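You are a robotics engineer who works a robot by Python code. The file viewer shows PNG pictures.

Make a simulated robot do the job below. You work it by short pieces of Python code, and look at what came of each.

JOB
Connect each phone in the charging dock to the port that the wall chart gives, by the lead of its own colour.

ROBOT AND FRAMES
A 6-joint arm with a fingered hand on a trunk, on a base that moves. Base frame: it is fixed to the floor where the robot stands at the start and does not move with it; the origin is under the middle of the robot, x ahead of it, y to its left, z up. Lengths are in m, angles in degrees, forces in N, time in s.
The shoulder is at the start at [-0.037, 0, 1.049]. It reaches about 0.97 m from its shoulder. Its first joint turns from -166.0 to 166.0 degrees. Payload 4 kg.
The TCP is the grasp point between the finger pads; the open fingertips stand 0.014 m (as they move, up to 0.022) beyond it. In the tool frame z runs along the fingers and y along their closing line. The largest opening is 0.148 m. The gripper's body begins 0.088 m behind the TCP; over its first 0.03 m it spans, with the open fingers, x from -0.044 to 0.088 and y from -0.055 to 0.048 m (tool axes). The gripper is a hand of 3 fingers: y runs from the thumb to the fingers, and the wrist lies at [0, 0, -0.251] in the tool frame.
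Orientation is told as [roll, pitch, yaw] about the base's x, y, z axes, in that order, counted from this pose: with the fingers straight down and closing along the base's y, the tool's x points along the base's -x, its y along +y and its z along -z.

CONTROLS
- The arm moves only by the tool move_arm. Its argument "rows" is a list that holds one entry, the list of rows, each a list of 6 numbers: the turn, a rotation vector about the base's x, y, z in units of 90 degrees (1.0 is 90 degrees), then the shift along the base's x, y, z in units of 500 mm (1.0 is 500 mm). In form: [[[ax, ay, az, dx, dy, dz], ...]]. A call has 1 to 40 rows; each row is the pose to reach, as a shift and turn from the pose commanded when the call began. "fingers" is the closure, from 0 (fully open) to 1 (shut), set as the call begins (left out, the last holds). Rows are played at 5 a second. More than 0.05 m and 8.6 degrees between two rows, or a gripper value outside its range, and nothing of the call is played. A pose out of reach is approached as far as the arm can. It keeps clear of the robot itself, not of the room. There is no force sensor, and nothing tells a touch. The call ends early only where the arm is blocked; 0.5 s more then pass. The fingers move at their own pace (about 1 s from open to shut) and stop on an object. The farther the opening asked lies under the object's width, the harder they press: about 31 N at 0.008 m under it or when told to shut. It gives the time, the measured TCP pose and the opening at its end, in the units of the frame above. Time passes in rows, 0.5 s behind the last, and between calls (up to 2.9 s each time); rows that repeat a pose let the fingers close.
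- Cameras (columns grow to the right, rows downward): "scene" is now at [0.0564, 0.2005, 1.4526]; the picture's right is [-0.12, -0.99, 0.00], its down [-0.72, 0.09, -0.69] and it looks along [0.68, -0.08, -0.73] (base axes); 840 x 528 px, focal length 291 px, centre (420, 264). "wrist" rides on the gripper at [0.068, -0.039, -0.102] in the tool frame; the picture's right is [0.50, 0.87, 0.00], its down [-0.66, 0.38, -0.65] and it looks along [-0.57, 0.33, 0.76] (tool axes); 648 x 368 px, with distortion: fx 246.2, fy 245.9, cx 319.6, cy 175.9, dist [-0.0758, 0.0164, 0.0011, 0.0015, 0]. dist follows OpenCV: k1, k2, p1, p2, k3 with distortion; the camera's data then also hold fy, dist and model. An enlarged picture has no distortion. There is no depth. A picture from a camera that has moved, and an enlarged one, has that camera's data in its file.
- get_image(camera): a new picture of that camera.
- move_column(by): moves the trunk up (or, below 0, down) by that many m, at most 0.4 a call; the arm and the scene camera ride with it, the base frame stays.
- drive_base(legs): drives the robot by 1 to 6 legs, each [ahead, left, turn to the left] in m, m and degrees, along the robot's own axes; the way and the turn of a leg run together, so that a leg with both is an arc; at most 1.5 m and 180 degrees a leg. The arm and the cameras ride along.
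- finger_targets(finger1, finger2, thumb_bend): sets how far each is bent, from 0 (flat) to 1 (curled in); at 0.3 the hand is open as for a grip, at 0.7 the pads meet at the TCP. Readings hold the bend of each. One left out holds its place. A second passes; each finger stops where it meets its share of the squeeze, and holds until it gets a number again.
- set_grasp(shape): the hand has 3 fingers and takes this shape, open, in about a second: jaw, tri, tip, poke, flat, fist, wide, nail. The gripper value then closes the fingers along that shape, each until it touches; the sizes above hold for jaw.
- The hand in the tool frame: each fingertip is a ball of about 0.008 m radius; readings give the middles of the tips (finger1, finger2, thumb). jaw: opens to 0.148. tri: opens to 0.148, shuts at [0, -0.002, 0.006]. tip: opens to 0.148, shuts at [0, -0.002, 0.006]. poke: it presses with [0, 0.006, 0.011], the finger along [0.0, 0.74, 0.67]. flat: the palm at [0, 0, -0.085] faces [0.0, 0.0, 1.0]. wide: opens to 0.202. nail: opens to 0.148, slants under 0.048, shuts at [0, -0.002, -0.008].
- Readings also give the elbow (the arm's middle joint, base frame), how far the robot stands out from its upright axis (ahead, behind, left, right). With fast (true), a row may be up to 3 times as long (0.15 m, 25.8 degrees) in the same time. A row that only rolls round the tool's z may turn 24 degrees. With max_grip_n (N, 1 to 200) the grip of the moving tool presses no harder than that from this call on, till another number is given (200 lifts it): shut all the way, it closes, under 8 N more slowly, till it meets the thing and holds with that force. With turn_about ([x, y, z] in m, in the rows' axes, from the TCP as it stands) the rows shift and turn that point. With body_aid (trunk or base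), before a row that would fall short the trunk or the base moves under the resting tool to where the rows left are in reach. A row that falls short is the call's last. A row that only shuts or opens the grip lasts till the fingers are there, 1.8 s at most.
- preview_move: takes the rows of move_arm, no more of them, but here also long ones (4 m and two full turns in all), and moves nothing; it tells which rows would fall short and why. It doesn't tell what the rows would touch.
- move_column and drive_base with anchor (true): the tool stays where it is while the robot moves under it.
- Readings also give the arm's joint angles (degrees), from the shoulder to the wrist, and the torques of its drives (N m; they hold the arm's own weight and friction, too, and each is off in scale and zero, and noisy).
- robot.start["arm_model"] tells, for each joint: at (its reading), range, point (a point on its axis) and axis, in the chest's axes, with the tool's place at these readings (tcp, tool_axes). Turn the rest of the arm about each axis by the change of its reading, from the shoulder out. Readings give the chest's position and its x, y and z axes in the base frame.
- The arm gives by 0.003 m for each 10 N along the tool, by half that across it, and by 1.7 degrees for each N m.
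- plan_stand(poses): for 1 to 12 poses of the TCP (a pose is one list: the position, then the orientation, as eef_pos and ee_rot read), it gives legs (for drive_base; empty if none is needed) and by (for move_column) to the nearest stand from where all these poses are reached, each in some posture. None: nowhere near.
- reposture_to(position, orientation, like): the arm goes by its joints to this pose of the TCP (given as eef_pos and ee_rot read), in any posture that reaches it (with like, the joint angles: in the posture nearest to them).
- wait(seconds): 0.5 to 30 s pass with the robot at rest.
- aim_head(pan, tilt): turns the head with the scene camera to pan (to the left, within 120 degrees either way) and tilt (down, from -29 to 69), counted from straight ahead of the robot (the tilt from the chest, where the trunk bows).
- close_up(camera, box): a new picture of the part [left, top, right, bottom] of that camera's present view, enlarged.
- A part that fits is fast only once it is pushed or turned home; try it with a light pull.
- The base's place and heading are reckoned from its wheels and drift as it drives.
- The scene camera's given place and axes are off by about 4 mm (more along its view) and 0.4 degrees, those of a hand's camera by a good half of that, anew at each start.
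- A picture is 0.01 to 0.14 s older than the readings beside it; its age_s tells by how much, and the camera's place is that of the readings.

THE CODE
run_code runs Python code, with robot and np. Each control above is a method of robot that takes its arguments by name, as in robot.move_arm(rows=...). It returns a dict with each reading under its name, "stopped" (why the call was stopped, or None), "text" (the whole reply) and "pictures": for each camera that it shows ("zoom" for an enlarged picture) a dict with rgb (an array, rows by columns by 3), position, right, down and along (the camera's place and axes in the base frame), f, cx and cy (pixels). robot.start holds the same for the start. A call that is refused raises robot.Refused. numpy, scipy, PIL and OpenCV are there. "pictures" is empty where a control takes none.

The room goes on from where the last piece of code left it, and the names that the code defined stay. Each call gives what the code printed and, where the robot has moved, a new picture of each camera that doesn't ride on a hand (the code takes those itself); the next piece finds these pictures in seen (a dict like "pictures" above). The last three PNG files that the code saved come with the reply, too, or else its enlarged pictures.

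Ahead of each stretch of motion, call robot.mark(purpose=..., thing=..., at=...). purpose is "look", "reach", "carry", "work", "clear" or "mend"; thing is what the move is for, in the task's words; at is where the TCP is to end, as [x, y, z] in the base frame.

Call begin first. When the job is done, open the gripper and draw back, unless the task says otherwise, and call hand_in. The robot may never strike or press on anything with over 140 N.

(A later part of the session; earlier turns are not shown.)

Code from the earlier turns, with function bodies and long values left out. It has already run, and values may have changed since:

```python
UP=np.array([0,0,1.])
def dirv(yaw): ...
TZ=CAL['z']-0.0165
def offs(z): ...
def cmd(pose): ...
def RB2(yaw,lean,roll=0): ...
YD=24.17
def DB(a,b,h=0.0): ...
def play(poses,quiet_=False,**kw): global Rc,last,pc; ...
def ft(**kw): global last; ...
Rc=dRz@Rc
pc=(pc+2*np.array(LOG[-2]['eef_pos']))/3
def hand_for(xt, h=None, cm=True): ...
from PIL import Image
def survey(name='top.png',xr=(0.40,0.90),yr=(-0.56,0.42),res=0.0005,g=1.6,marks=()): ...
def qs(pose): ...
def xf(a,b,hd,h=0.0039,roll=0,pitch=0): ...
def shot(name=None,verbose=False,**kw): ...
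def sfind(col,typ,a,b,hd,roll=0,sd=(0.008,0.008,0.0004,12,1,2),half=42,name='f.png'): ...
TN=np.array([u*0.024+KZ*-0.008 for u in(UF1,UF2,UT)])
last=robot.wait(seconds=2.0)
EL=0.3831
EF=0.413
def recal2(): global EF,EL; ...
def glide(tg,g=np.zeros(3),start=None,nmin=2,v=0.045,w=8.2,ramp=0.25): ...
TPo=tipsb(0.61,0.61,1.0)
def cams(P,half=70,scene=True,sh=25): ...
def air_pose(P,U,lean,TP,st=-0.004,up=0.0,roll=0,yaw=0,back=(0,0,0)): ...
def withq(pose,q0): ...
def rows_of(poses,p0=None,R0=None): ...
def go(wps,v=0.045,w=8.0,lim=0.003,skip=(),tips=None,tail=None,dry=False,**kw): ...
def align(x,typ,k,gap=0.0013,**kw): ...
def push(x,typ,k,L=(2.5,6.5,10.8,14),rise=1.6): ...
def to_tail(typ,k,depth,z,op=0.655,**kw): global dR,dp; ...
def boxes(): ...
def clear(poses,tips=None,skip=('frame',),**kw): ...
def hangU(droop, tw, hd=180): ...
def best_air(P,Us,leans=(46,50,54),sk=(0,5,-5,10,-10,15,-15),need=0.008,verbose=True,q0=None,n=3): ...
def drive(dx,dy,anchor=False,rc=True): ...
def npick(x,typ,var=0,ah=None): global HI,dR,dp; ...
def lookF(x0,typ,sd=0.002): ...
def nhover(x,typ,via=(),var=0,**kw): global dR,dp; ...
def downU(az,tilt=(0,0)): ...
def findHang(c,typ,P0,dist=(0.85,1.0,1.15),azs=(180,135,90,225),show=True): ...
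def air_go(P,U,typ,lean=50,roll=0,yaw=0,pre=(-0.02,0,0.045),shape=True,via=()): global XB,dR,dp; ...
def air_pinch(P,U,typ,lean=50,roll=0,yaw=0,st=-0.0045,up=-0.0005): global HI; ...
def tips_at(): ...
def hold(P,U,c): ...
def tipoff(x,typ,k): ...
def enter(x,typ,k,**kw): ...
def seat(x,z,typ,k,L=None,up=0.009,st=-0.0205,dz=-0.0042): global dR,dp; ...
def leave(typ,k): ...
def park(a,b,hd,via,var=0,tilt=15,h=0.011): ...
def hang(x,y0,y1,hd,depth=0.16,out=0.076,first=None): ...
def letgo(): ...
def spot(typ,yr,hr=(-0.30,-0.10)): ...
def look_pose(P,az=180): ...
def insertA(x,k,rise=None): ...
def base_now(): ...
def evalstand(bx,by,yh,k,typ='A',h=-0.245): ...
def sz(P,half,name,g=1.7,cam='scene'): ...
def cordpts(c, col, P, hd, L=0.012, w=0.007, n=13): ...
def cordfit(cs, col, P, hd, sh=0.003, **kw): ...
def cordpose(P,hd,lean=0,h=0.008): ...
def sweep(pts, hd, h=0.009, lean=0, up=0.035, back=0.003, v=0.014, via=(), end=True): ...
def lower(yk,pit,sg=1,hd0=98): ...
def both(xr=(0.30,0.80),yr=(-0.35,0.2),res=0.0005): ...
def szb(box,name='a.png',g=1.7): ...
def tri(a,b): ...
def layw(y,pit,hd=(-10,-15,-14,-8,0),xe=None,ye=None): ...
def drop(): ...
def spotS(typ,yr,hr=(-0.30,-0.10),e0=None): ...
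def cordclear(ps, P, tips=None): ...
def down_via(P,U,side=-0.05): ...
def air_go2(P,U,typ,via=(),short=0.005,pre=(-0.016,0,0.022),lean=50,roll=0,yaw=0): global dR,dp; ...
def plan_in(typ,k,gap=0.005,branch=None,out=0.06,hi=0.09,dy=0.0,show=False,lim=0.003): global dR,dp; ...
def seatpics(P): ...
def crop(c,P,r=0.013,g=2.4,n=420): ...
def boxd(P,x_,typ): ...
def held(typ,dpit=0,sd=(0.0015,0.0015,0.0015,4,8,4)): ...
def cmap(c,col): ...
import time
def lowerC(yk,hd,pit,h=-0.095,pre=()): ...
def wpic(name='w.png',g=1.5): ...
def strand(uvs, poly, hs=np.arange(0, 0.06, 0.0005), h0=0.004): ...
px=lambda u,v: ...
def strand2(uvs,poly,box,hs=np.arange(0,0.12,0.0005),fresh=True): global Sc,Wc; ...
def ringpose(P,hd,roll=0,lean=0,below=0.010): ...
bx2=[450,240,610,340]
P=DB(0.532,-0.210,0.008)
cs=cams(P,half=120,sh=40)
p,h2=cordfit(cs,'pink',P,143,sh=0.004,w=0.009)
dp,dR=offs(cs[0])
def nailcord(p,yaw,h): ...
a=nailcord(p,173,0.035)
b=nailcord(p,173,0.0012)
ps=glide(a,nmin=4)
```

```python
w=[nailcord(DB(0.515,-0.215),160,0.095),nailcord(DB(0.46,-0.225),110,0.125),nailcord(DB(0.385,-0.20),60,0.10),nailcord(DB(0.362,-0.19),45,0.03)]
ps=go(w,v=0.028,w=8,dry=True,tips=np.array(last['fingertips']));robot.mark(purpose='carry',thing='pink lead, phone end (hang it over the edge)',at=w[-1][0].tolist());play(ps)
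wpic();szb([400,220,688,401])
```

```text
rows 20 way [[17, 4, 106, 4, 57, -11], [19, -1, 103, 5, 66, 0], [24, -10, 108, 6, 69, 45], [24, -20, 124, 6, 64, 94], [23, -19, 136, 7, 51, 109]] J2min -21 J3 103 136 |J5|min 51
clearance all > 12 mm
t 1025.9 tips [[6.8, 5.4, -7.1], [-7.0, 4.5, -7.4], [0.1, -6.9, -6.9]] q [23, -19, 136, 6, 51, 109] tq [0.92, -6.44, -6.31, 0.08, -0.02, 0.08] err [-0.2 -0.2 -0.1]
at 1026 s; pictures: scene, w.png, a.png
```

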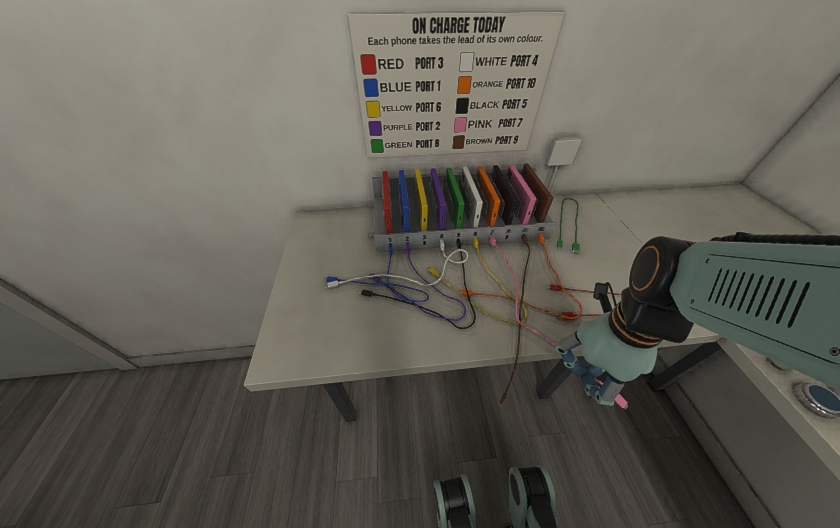

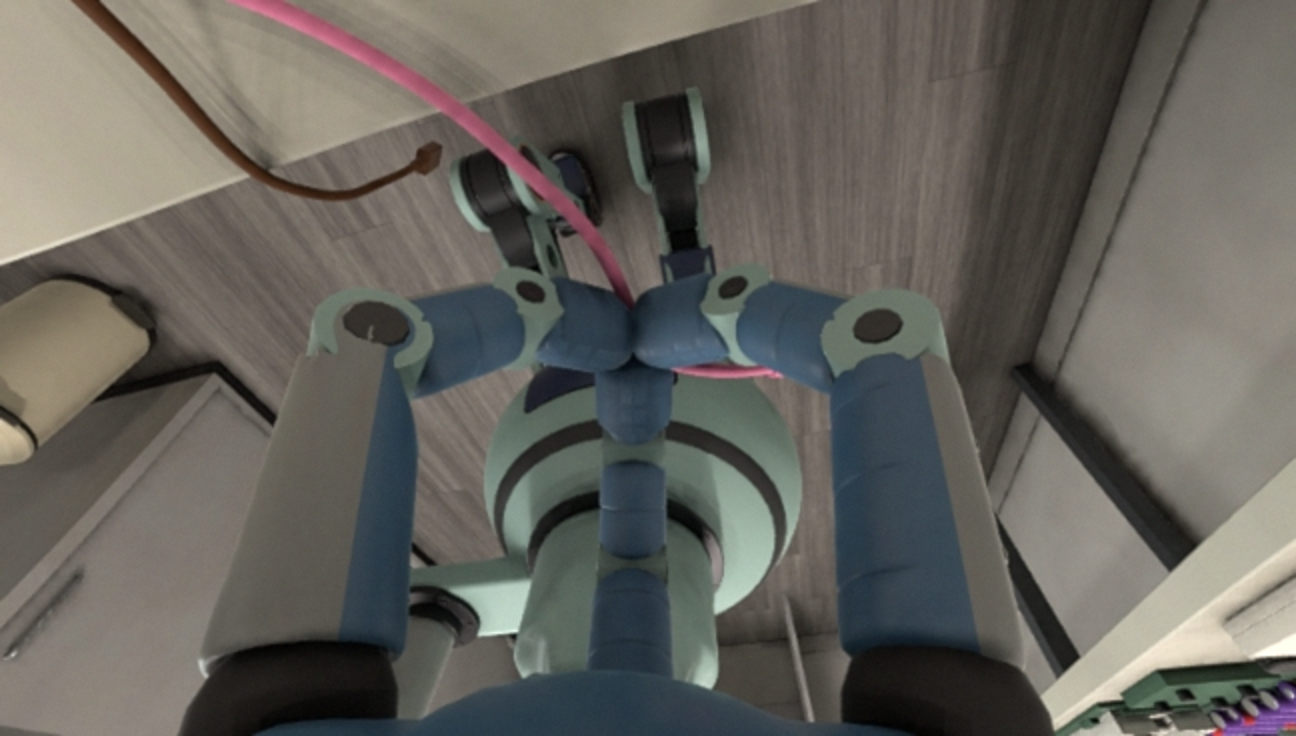

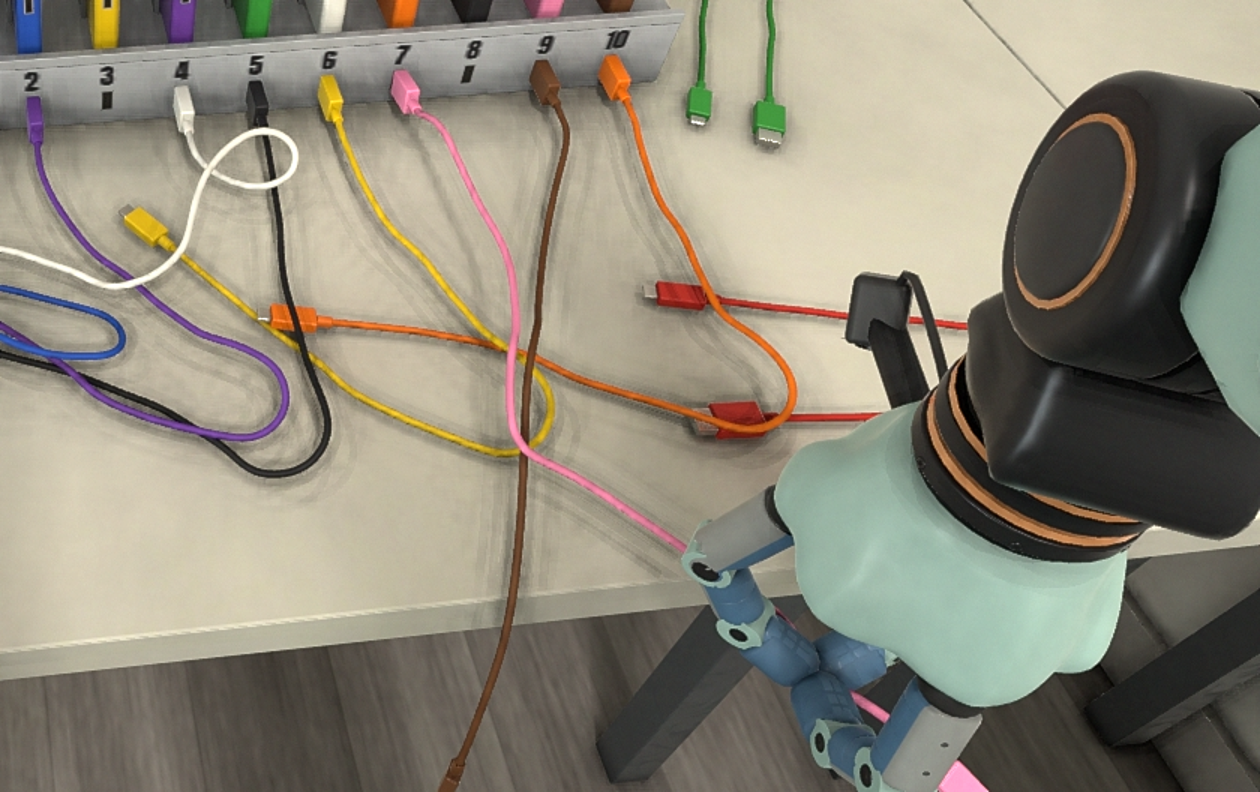

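```python
robot.mark(purpose='clear',thing='pink lead, let it hang',at=(pc+UP*0.03).tolist());tg=(pc.copy(),Rc.copy());play([tg,tg,(tg[0]+UP*0.01,tg[1])],fingers=1-0.02/0.148)
CUR='orange';ps=go([nailcord(DB(0.40,-0.21),80,0.085),nailcord(DB(0.495,-0.215),165,0.06)],dry=True,tips=TN);robot.mark(purpose='reach',thing='orange lead, its cord',at=ps[-1][0].tolist());play(ps)
wpic();szb([400,220,688,401]);survey('top.png',xr=(0.40,0.76),yr=(-0.36,0.04),res=0.0004);print(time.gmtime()[3:5])
```

```text
t 1028.0 tips [[14.8, 8.4, -7.6], [-16.2, 8.5, -8.3], [-0.4, -17.9, -8.1]] q [23, -20, 135, 6, 53, 109] tq [1.14, -5.59, -6.78, 0.13, 0.04, 0.13] err [-0.4  0.1 -0.4]
rows 18 way [[23, -20, 135, 7, 53, 109], [25, -17, 123, 6, 61, 73], [19, -2, 110, 5, 59, -6]] J2min -20 J3 110 135 |J5|min 53
clearance all > 12 mm
t 1034.6 tips [[14.8, 8.4, -7.6], [-16.2, 8.5, -8.3], [-0.4, -17.9, -8.1]] q [19, -2, 110, 5, 59, -6] tq [0.97, -12.82, -7.58, 0.14, 0.13, 0.15] err [ 0.9 -1.6 -0.3]
(14, 2)
at 1035 s; pictures: scene, w.png, a.png, top.png
```

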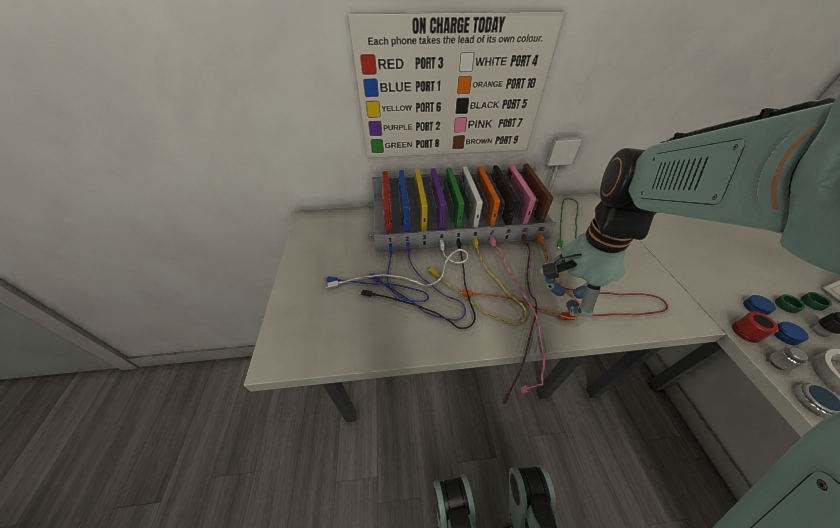

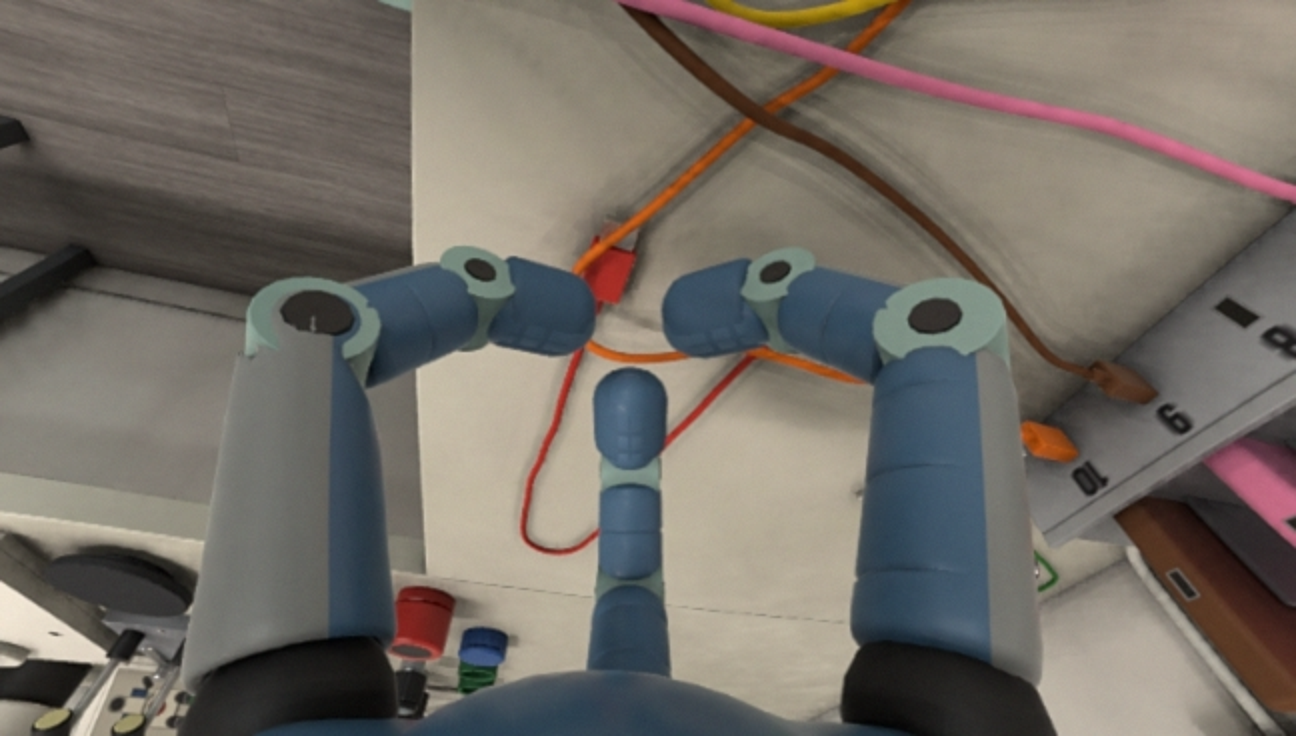

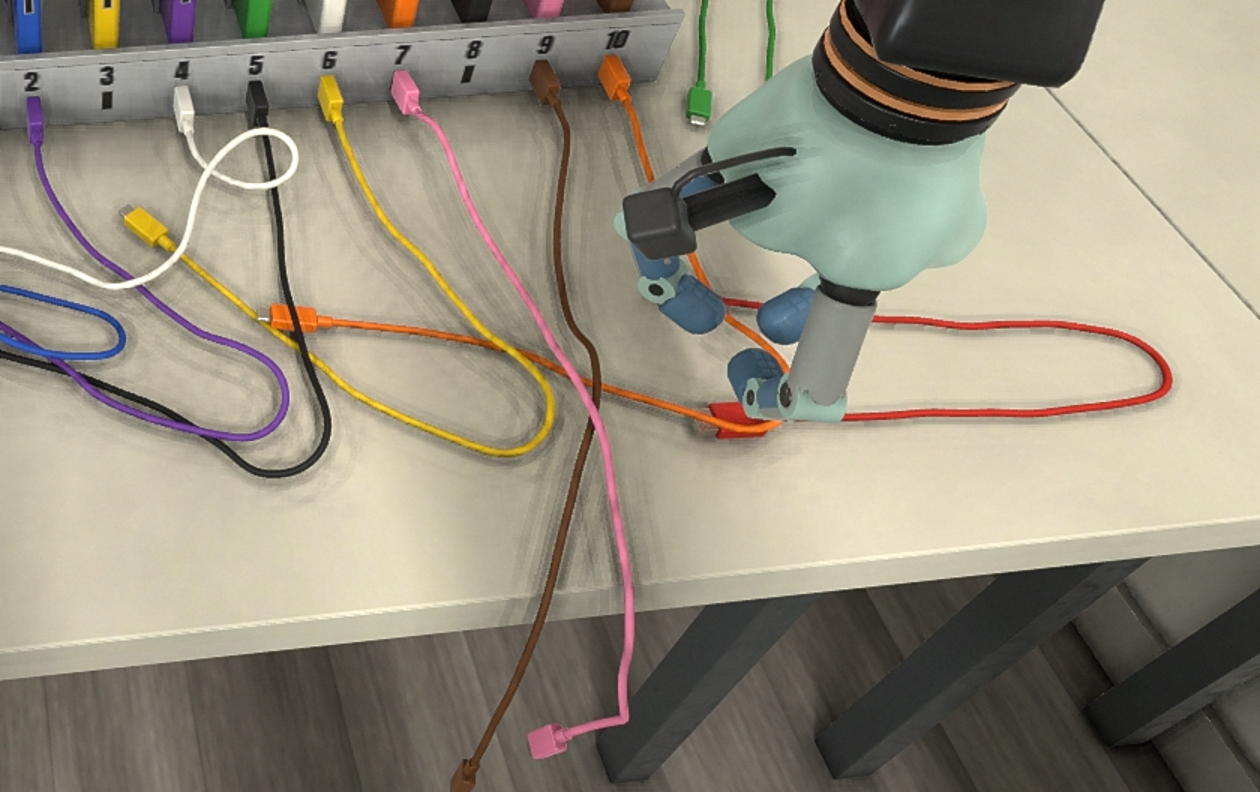

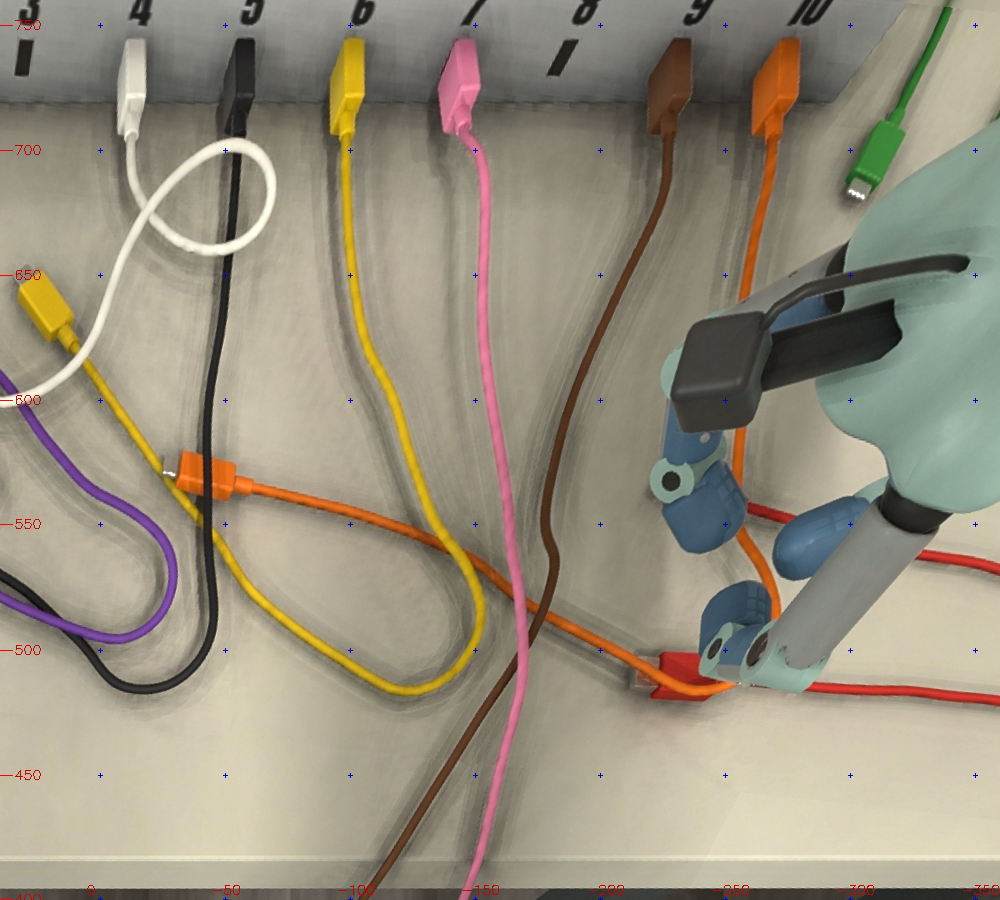

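```python
survey('top.png',xr=(0.36,0.92),yr=(-0.75,-0.20),res=0.0006);wpic()
```

```text
at 1035 s; pictures: top.png, w.png
```

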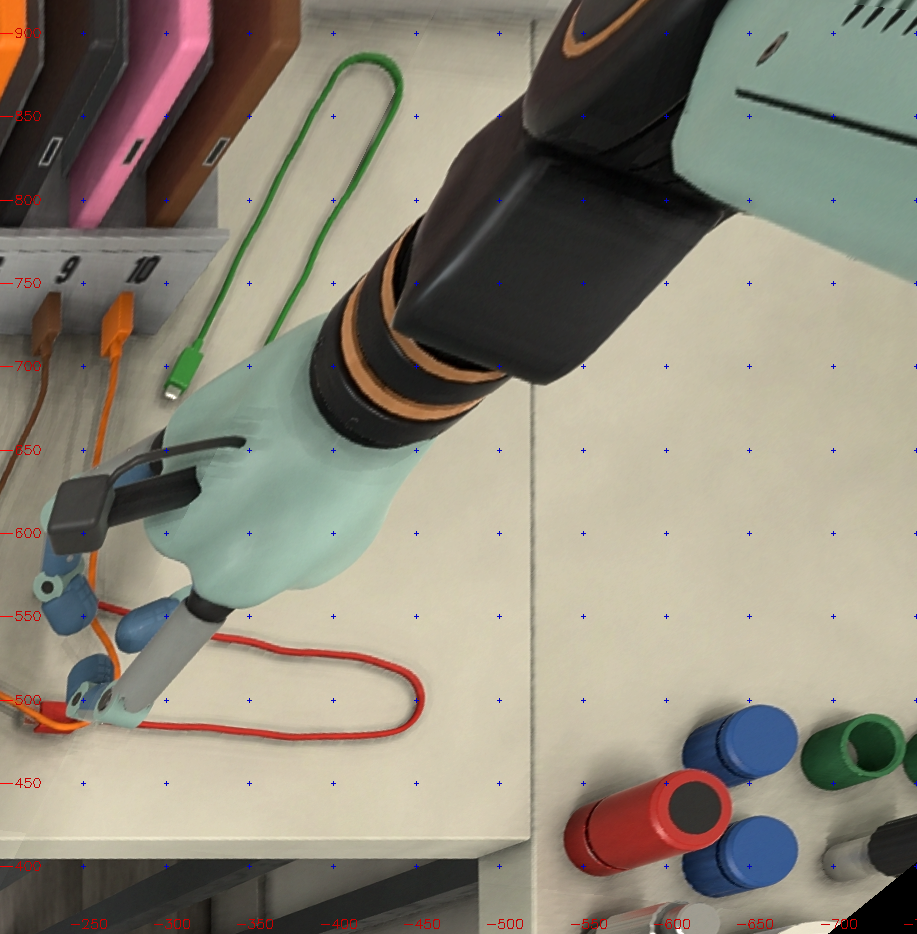

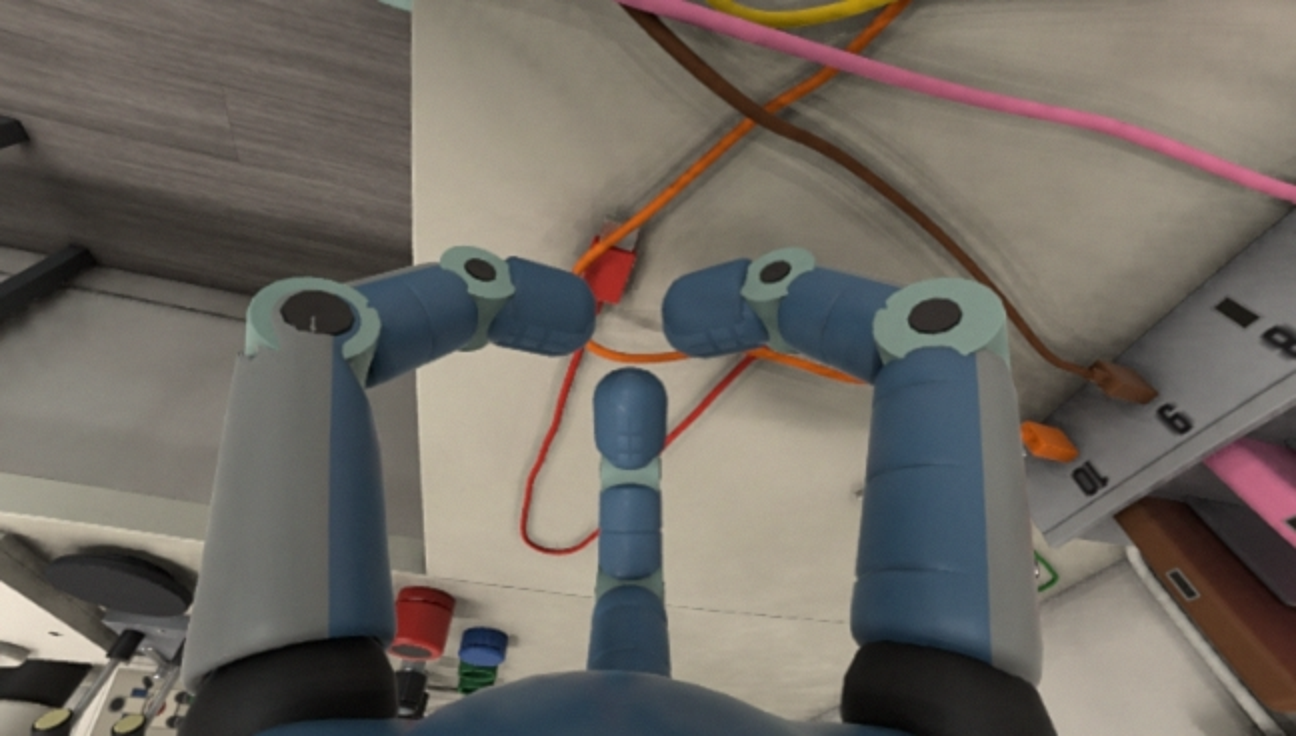

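```python
CUR='red';hh=0.0018;yw=200
w=[nailcord(DB(0.50,-0.33),185,0.075),nailcord(DB(0.502,-0.42),yw,0.035),nailcord(DB(0.502,-0.422),yw,hh)]
ps=go(w,dry=True,tips=TN,tail=3);robot.mark(purpose='reach',thing='red lead, its bend',at=w[-1][0].tolist());play(ps,fingers=1.0)
ps=[nailcord(DB(0.502+0.03*f_**1.5,-0.422-0.078*f_),yw,hh) for f_ in(0.1,0.27,0.46,0.65,0.84,1)]+[nailcord(DB(0.529,-0.494),yw,0.012),nailcord(DB(0.527,-0.485),yw,0.04),nailcord(DB(0.527,-0.47),yw,0.07)]
robot.mark(purpose='work',thing='red lead, draw it out from under the orange loop',at=ps[5][0].tolist());play(ps)
survey('top.png',xr=(0.40,0.76),yr=(-0.55,-0.05),res=0.0005);wpic()
```

```text
rows 9 way [[19, -2, 110, 5, 59, -6], [34, 5, 99, 8, 65, -42], [42, 16, 91, 10, 63, -66], [42, 18, 94, 11, 58, -67]] J2min -2 J3 91 110 |J5|min 58
clearance {'table': (2.5, 'F1tip', 8)}
t 1036.7 tips [[6.4, 3.3, -7.0], [-6.7, 3.4, -7.2], [0.3, -7.0, -6.5]] q [42, 18, 93, 11, 59, -67] tq [3.35, -19.65, -6.65, 0.11, 0.02, 0.16] err [ 0.7 -1.6 -0.9]
t 1039.0 tips [[6.4, 3.3, -7.0], [-6.7, 3.4, -7.2], [0.3, -7.0, -6.5]] q [45, 23, 74, 10, 73, -67] tq [4.21, -20.73, -7.83, 0.17, 0.09, 0.04] err [ 1.1 -1.3 -1.4]
at 1039 s; pictures: scene, top.png, w.png
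```

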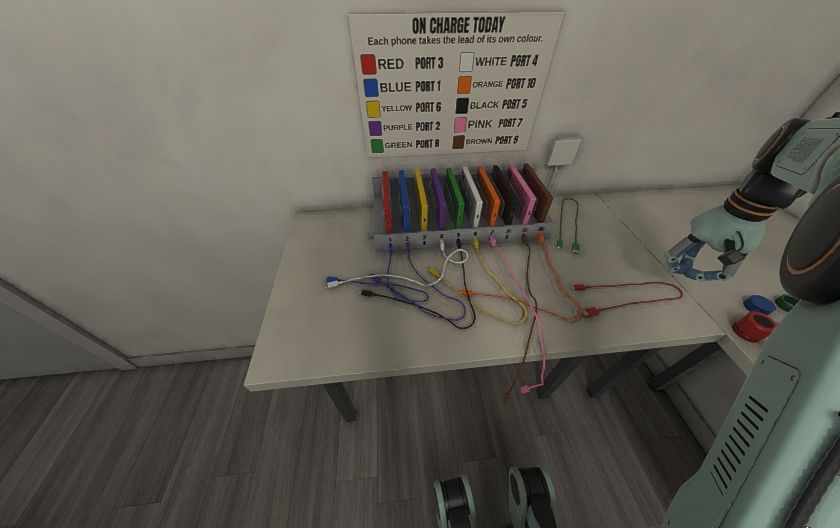

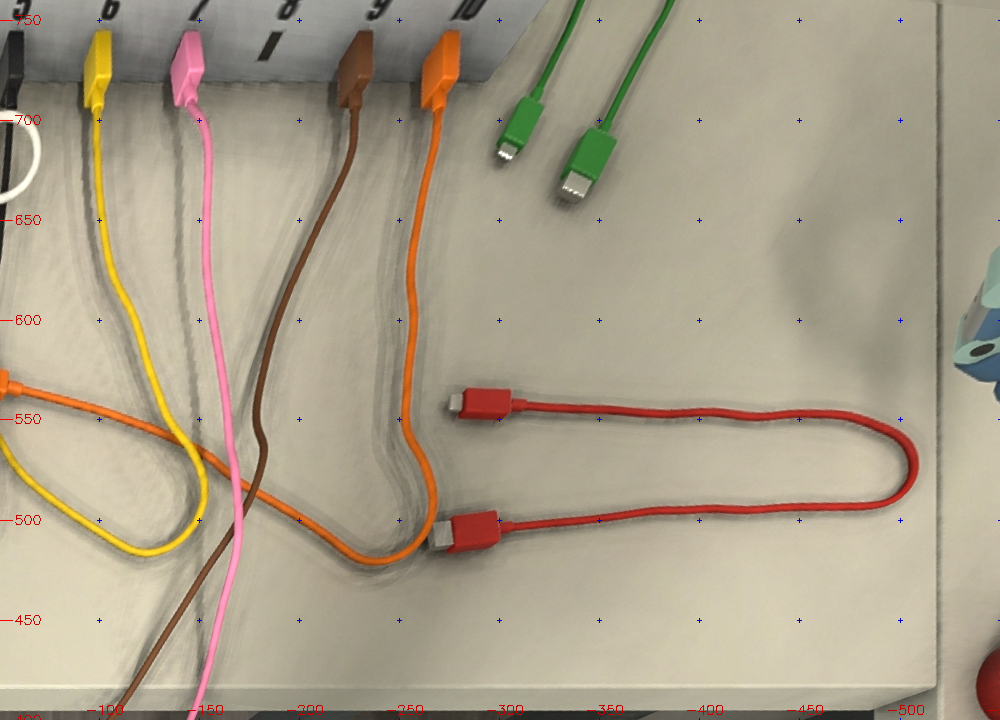

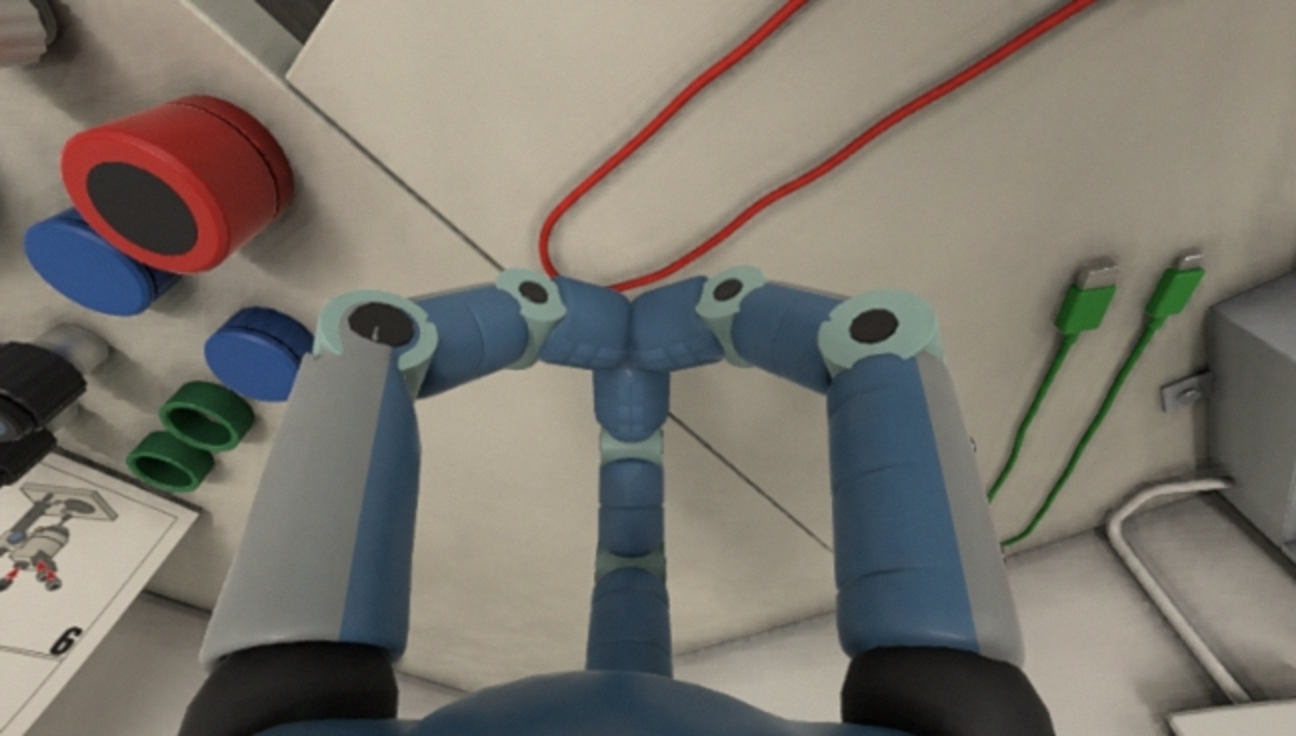

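```python
x=sfind('red','C',0.558,-0.294,88)
x,z=nhover(x,'C',var=120)
assert abs(x[5])<6 and abs(x[4])<7
x,z=npick(x,'C',var=120);pit=x[4]
W_=[(0.545,-0.315,78,0.13,20),(0.52,-0.33,50,0.32,45),(0.50,-0.31,15,0.49,58),(0.505,-0.22,-5,0.545,62),(0.52,-0.07,-15,0.545,62)]
for a,b,hd,h,t in W_: print(qs(hand_for(xf(a,b,hd,h,0,pit+t))))
ps=go([hand_for(xf(a,b,hd,h,0,pit+t)) for a,b,hd,h,t in W_],v=0.035,w=6.5,dry=True,tips=np.array(last['fingertips']))
```

```text
fit C [ 0.6306 -0.0171  0.8021] [114.1   0.5   3.2] inl 97/131 sc 61 sd [0.3  0.14 0.3 ] [0.4 0.5 1. ] | others [(59, 3), (58, 3)]
red C [ 558.7 -293.1    2.9   88.     0.5    3.2]
rows 8 way [[45, 23, 75, 10, 73, -67], [25, 11, 94, 6, 63, -55], [24, 13, 97, 7, 58, -55]] J2min 11 J3 75 97 |J5|min 58
clearance all > 12 mm
t 1041.0 tips [[17.6, 9.9, -8.9], [-17.1, 9.0, -7.9], [0.2, -20.3, -7.7]] q [24, 13, 96, 7, 59, -55] tq [2.47, -18.62, -6.85, 0.2, 0.03, 0.07] err [ 1.3 -0.3 -1. ]
no ports in view
fitJ C [ 558.26 -294.2     3.58] [87.  -0.1  0.2] inl ['76/111'] sd [0.08 0.06 0.1 ] [0.4 0.5 0.3]
  plug frame: L [  0.1 -16.8  21.8] R [30.2  0.4 23. ] heights L,R [25.4 26.5] hand [-125.8    0.2   -0.3]
  tips (along,left,up) F1,F2,T [[30.2, 0.3, 23.0], [0.1, -16.8, 21.8], [-0.2, 17.2, 21.8]] heights [26.5 25.4 25.3] handB [-151.9    0.2   -0.3]
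plug [ 558.3 -294.2    3.6   87.    -0.1    0.2] bend [0.69, 0.69, 0.57]
t 1042.1 tips [[17.6, 9.9, -8.9], [-17.1, 9.0, -7.9], [0.2, -20.3, -7.7]] q [24, 14, 98, 7, 56, -54] tq [2.12, -18.64, -6.63, 0.0, 0.01, 0.16] err [ 1.  -0.2  0. ]
t 1042.9 tips [[12.1, 6.9, -7.0], [-13.6, 8.0, -7.7], [-0.3, -14.2, -7.7]] q [24, 14, 98, 7, 56, -54] tq [2.66, -17.16, -6.14, -0.07, -0.07, 0.07] err [0.9 0.  0.5]
t 1044.0 tips [[10.7, 6.7, -9.5], [-11.3, 7.8, -7.9], [-0.3, -14.2, -7.7]] q [25, 12, 96, 7, 59, -54] tq [2.43, -18.12, -7.41, 0.09, 0.12, 0.1] err [ 1.6 -1.   0.2]
no ports in view
fitJ C [ 560.24 -296.27   20.22] [86.6 -4.4 -0.7] inl ['56/56'] sd [0.44 0.12 0.52] [0.7 1.2 1.3]
  plug frame: L [  4.9 -10.9   7.1] R [23.2  1.  10.2] heights L,R [27.  28.6] hand [-127.2   -0.2   -0. ]
  tips (along,left,up) F1,F2,T [[23.2, 1.1, 10.2], [4.9, -10.8, 7.2], [3.4, 13.7, 6.8]] heights [28.6 27.  26.8] handB [-153.4   -0.2   -0. ]
plug [ 560.2 -296.3   20.2   86.6   -4.4   -0.7] bend [0.73, 0.72, 0.6]
[[39, 13, 81, 26, 86, -61], [39, 13, 81, -154, -86, 119]]
[[59, 9, 69, 56, 106, -39], [59, 9, 69, -124, -106, 141]]
[[74, -7, 69, 72, 96, -6]]
[[61, -24, 74, 57, 75, 20], [61, -24, 74, -123, -75, -160]]
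[[-45, -24, 73, -57, 77, 104], [-44, -24, 73, 123, -77, -76]]
rows 30 way [[25, 12, 97, 7, 58, -54], [39, 13, 81, 26, 86, -61], [59, 9, 69, 56, 106, -39], [74, -7, 69, 72, 96, -6], [61, -24, 74, 57, 75, 20], [-45, -24, 73, -57, 77, 104]] J2min -24 J3 60 97 |J5|min 58
clearance all > 12 mm
Traceback (most recent call last):
  File "code586", line 7, in <module>
    ps=go([hand_for(xf(a,b,hd,h,0,pit+t)) for a,b,hd,h,t in W_],v=0.035,w=6.5,dry=True,tips=np.array(last['fingertips']))
  File "code424", line 23, in go
    if 'every row' not in t_: raise RuntimeError('preview: '+t_[:400])
                              ^^^^^^^^^^^^^^^^^^^^^^^^^^^^^^^^^^^^^^^^
RuntimeError: preview: would fall short: row 19, 20, 21, 22, 23, 24, 25, 26, 27, 28, 29, 30 (row 19: the arm would meet the robot's body; short by 0.018 m and 4.0 degrees; another posture of the arm reaches the last pose; with body_aid the robot looks for a place from which the rows are in reach)
fingertips at the last pose, as now bent (base frame): [[0.502, 0.166, 1.371], [0.497, 0.152, 1.354], [0.491, 0.177, 1.353]]
at 1044 s; pictures: scene, w.png, f.png
```

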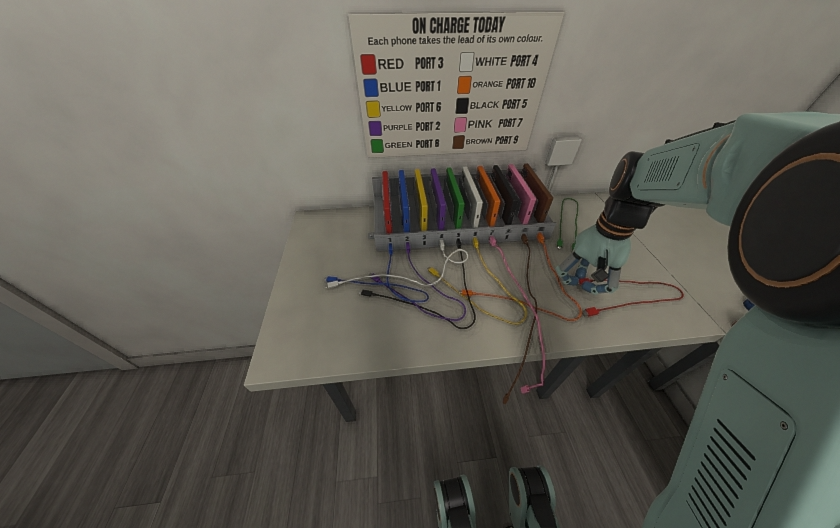

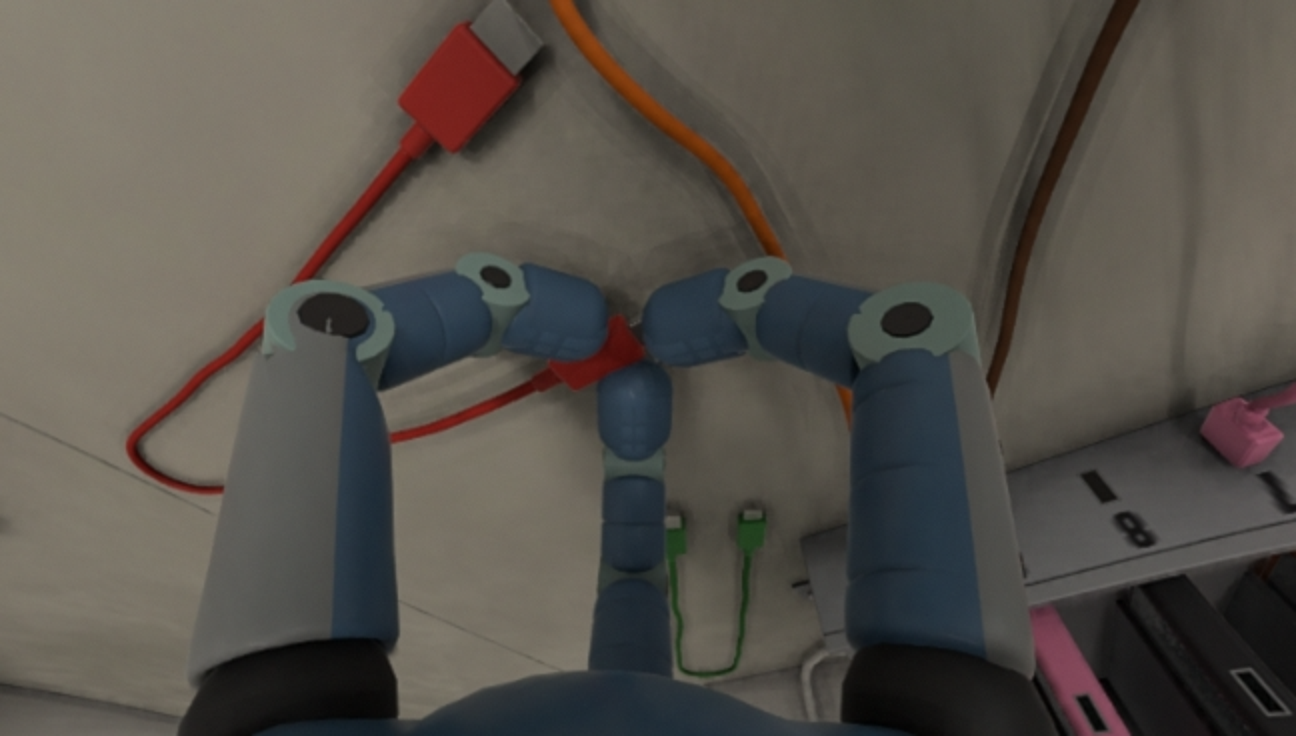

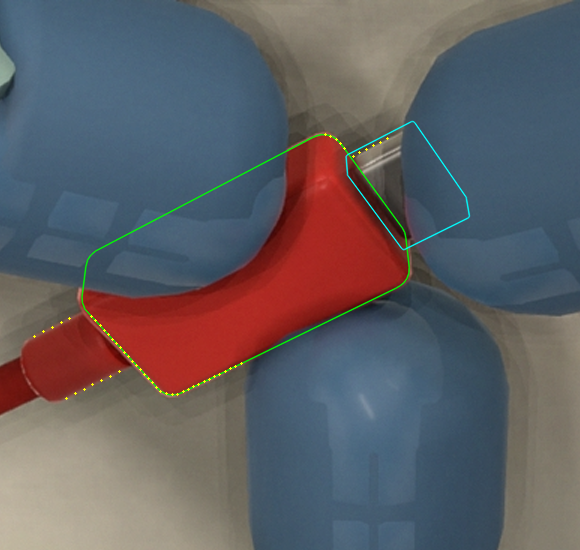

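```python
W_=[(0.55,-0.315,75,0.13,20),(0.545,-0.33,45,0.32,45),(0.56,-0.33,18,0.47,58),(0.585,-0.31,0,0.545,62)]
ps=go([hand_for(xf(a,b,hd,h,0,pit+t)) for a,b,hd,h,t in W_],v=0.035,w=6.5,dry=True,tips=np.array(last['fingertips']))
robot.mark(purpose='carry',thing='red lead, by its phone plug',at=ps[-1][0].tolist());play(ps);held('C');szb([420,100,840,364])
```

```text
rows 20 way [[25, 12, 97, 7, 58, -54], [39, 13, 81, 27, 85, -58], [57, 9, 68, 57, 101, -34], [64, 1, 61, 69, 91, -5], [58, -4, 54, 58, 76, 18]] J2min -4 J3 54 97 |J5|min 58
clearance all > 12 mm
t 1048.6 tips [[9.9, 6.0, -8.8], [-11.3, 7.8, -7.9], [-0.3, -14.2, -7.7]] q [58, -3, 54, 58, 76, 18] tq [2.13, -9.99, -6.18, 1.02, -0.6, 0.1] err [-0.4 -1.8  0.2]
fitJ C [ 583.61 -311.75  544.1 ] [-27.3   1.5  -1.7] inl ['53/53'] sd [0.24 0.36 0.53] [0.7 1.1 1.5]
  plug frame: L [  6.5 -10.7   7.8] R [23.6  1.8 10.1] heights L,R [552.4 554.8] hand [120.   -1.8  -4.2]
shift in hand [-1.2 -0.4 -1.2] turn [-1.1  1.5 -1.7]
  tips (along,left,up) F1,F2,T [[23.6, 2.1, 10.1], [6.5, -10.4, 8.1], [4.5, 14.1, 8.1]] heights [554.8 552.4 552.3] handB [93.9 -1.8 -4.2]
at 1052 s; pictures: scene, f.png, a.png
```

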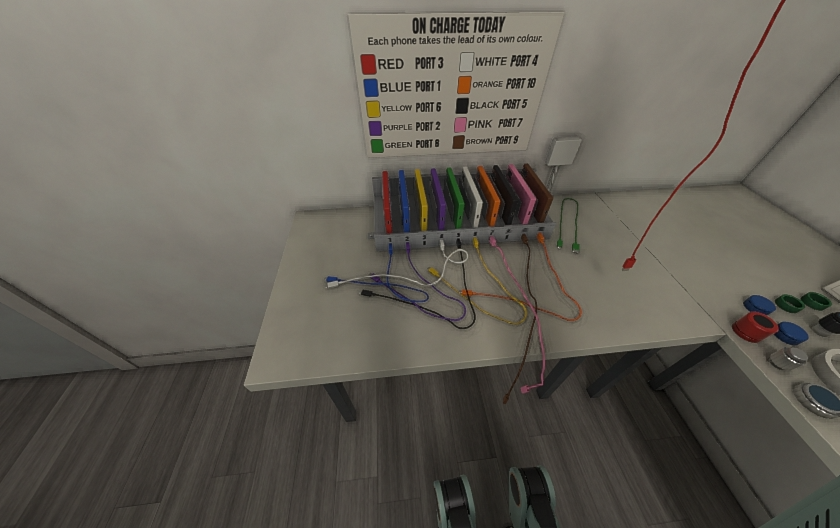

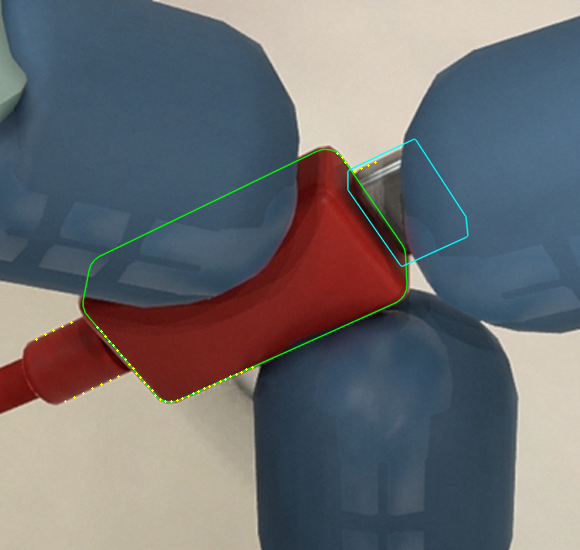

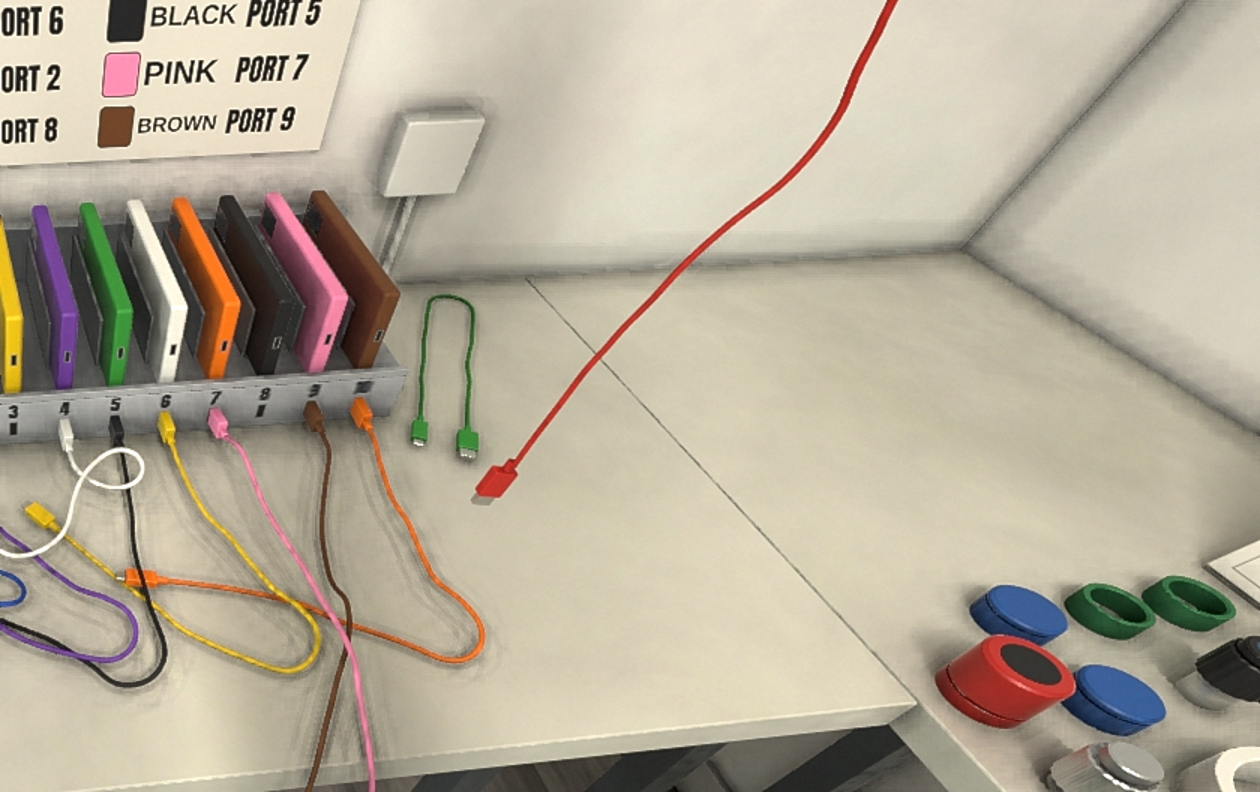

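```python
held('C');Image.open('f.png').save('b.png');x2=held('C');print(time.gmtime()[3:5])
```

```text
fitJ C [ 583.47 -311.29  544.64] [-24.6   3.1  -1.2] inl ['52/54'] sd [0.52 0.51 0.74] [1.5 2.5 2.3]
  plug frame: L [  6.5 -11.2   7.2] R [24.2  0.4  8.9] heights L,R [552.4 554.8] hand [120.   -1.8  -4.2]
shift in hand [-1.5 -0.  -0.7] turn [ 1.6  3.1 -1.2]
  tips (along,left,up) F1,F2,T [[24.2, 0.6, 8.9], [6.5, -11.1, 7.5], [5.7, 13.5, 7.4]] heights [554.8 552.4 552.4] handB [93.9 -1.8 -4.2]
fitJ C [ 583.44 -311.26  544.46] [-24.2   4.6  -0.2] inl ['50/53'] sd [0.57 0.55 0.8 ] [1.5 2.4 2.2]
  plug frame: L [  6.6 -11.2   7.4] R [24.5  0.4  8.4] heights L,R [552.4 554.8] hand [120.   -1.8  -4.2]
shift in hand [-1.6  0.  -0.9] turn [ 2.   4.6 -0.2]
  tips (along,left,up) F1,F2,T [[24.5, 0.4, 8.4], [6.6, -11.1, 7.4], [6.0, 13.5, 7.4]] heights [554.8 552.4 552.3] handB [93.9 -1.8 -4.2]
(14, 5)
at 1060 s; pictures: b.png, f.png
```

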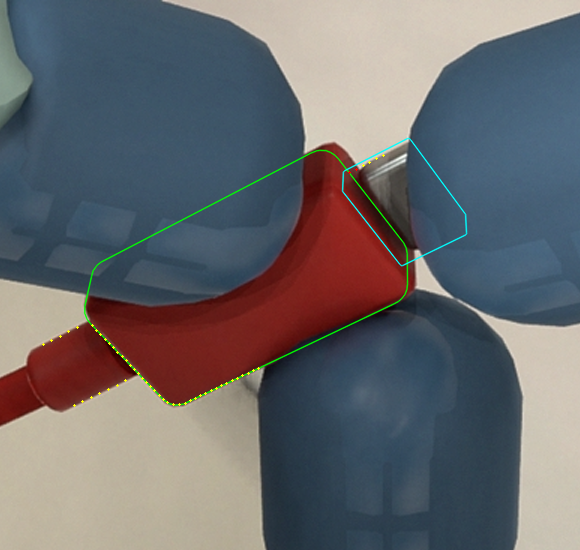

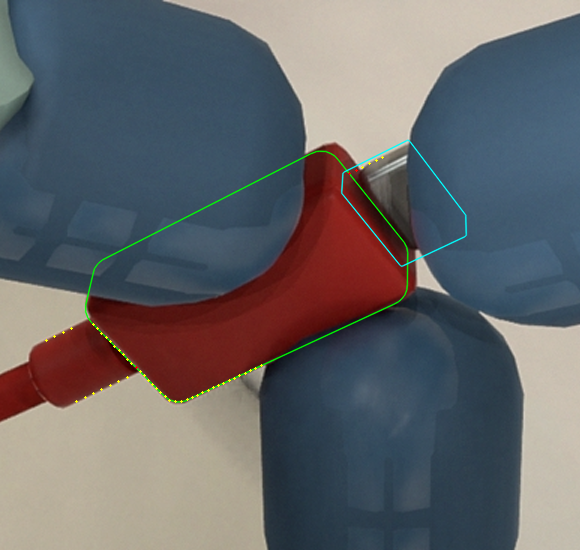

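```python
b0=base_now();robot.mark(purpose='carry',thing='red lead, to the free end of the table',at=DB(0.446,0.03,0.545).tolist())
drive(-0.029-b0[0],0.242-b0[1]);recal2()
y=EL-0.058;print(EF,EL,y)
w=[hand_for(xf(0.45,0.16,-5,0.545,0,pit+58))]+layw(y,pit,xe=EF+0.226)
ps=go(w,v=0.03,w=6.5,dry=True,tips=np.array(last['fingertips']));print(len(ps));held('C')
```

```text
t 1063.9 None base [-0.132, 0.2, 26.4] q [58, -4, 54, 58, 76, 18]
base at -0.03 0.238
n 12 d ex mm 2.72 d ey mm 3.41 yaw deg 0.339 sd [0.7102 0.222 ]
recal n 12 YD 26.474 D0 0.7253 L0 0.1154
0.4201596089442506 0.38114632277727095 0.32314632277727096
rows 32 way [[58, -4, 54, 59, 76, 17], [24, -15, 59, 21, 66, 46], [-33, -14, 57, -33, 89, 89], [-27, -17, 91, -26, 71, 103], [-15, 1, 90, -19, 54, 96], [-10, 20, 76, -10, 52, 83], [-8, 35, 57, -4, 60, 69]] J2min -18 J3 54 95 |J5|min 52
clearance {'table': (10.7, 'Tm', 31)}
32
fitJ C [446.62  25.62 544.8 ] [-27.4   0.1  -0.9] inl ['48/54'] sd [0.26 0.4  0.58] [0.8 1.3 1.7]
  plug frame: L [  6.2 -10.8   8. ] R [23.7  1.2  9.3] heights L,R [553.  554.1] hand [120.   -1.8  -4.2]
shift in hand [-1.1 -0.2 -1.1] turn [-1.   0.1 -0.9]
  tips (along,left,up) F1,F2,T [[23.7, 1.4, 9.3], [6.2, -10.7, 8.2], [4.3, 13.9, 8.1]] heights [554.1 553.  552.9] handB [93.6 -1.8 -4.2]
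at 1067 s; pictures: scene, f.png
```

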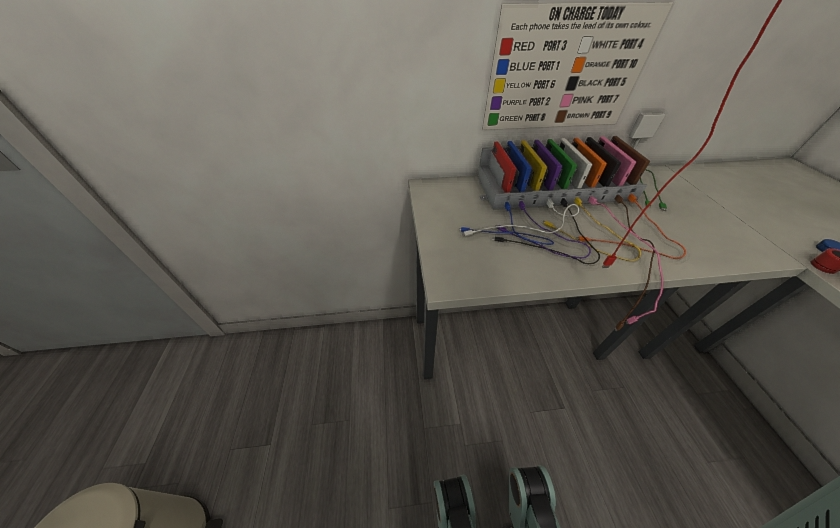

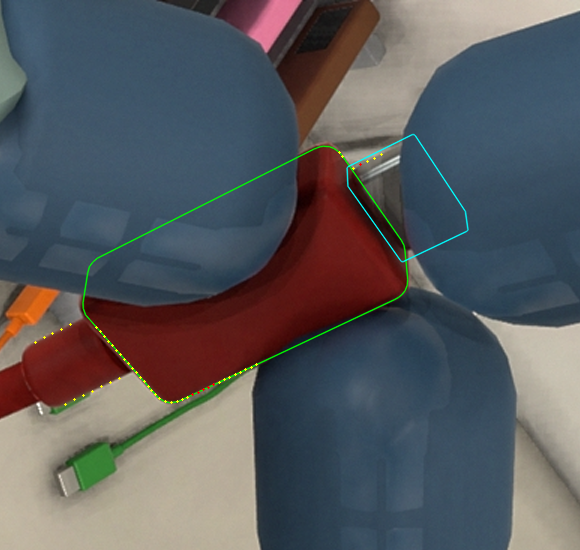

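```python
robot.mark(purpose='carry',thing='red lead, lay it so that the dock plug hangs over the edge',at=ps[-1][0].tolist());play(ps);szb([340,180,580,400])
```

```text
t 1073.6 tips [[9.9, 6.5, -7.5], [-11.3, 7.8, -7.9], [-0.3, -14.2, -7.7]] q [-8, 36, 56, -4, 60, 69] tq [0.54, -26.13, -7.65, 0.12, -0.28, 0.1] err [ 2.3  0.4 -0.1]
at 1075 s; pictures: scene, a.png
```

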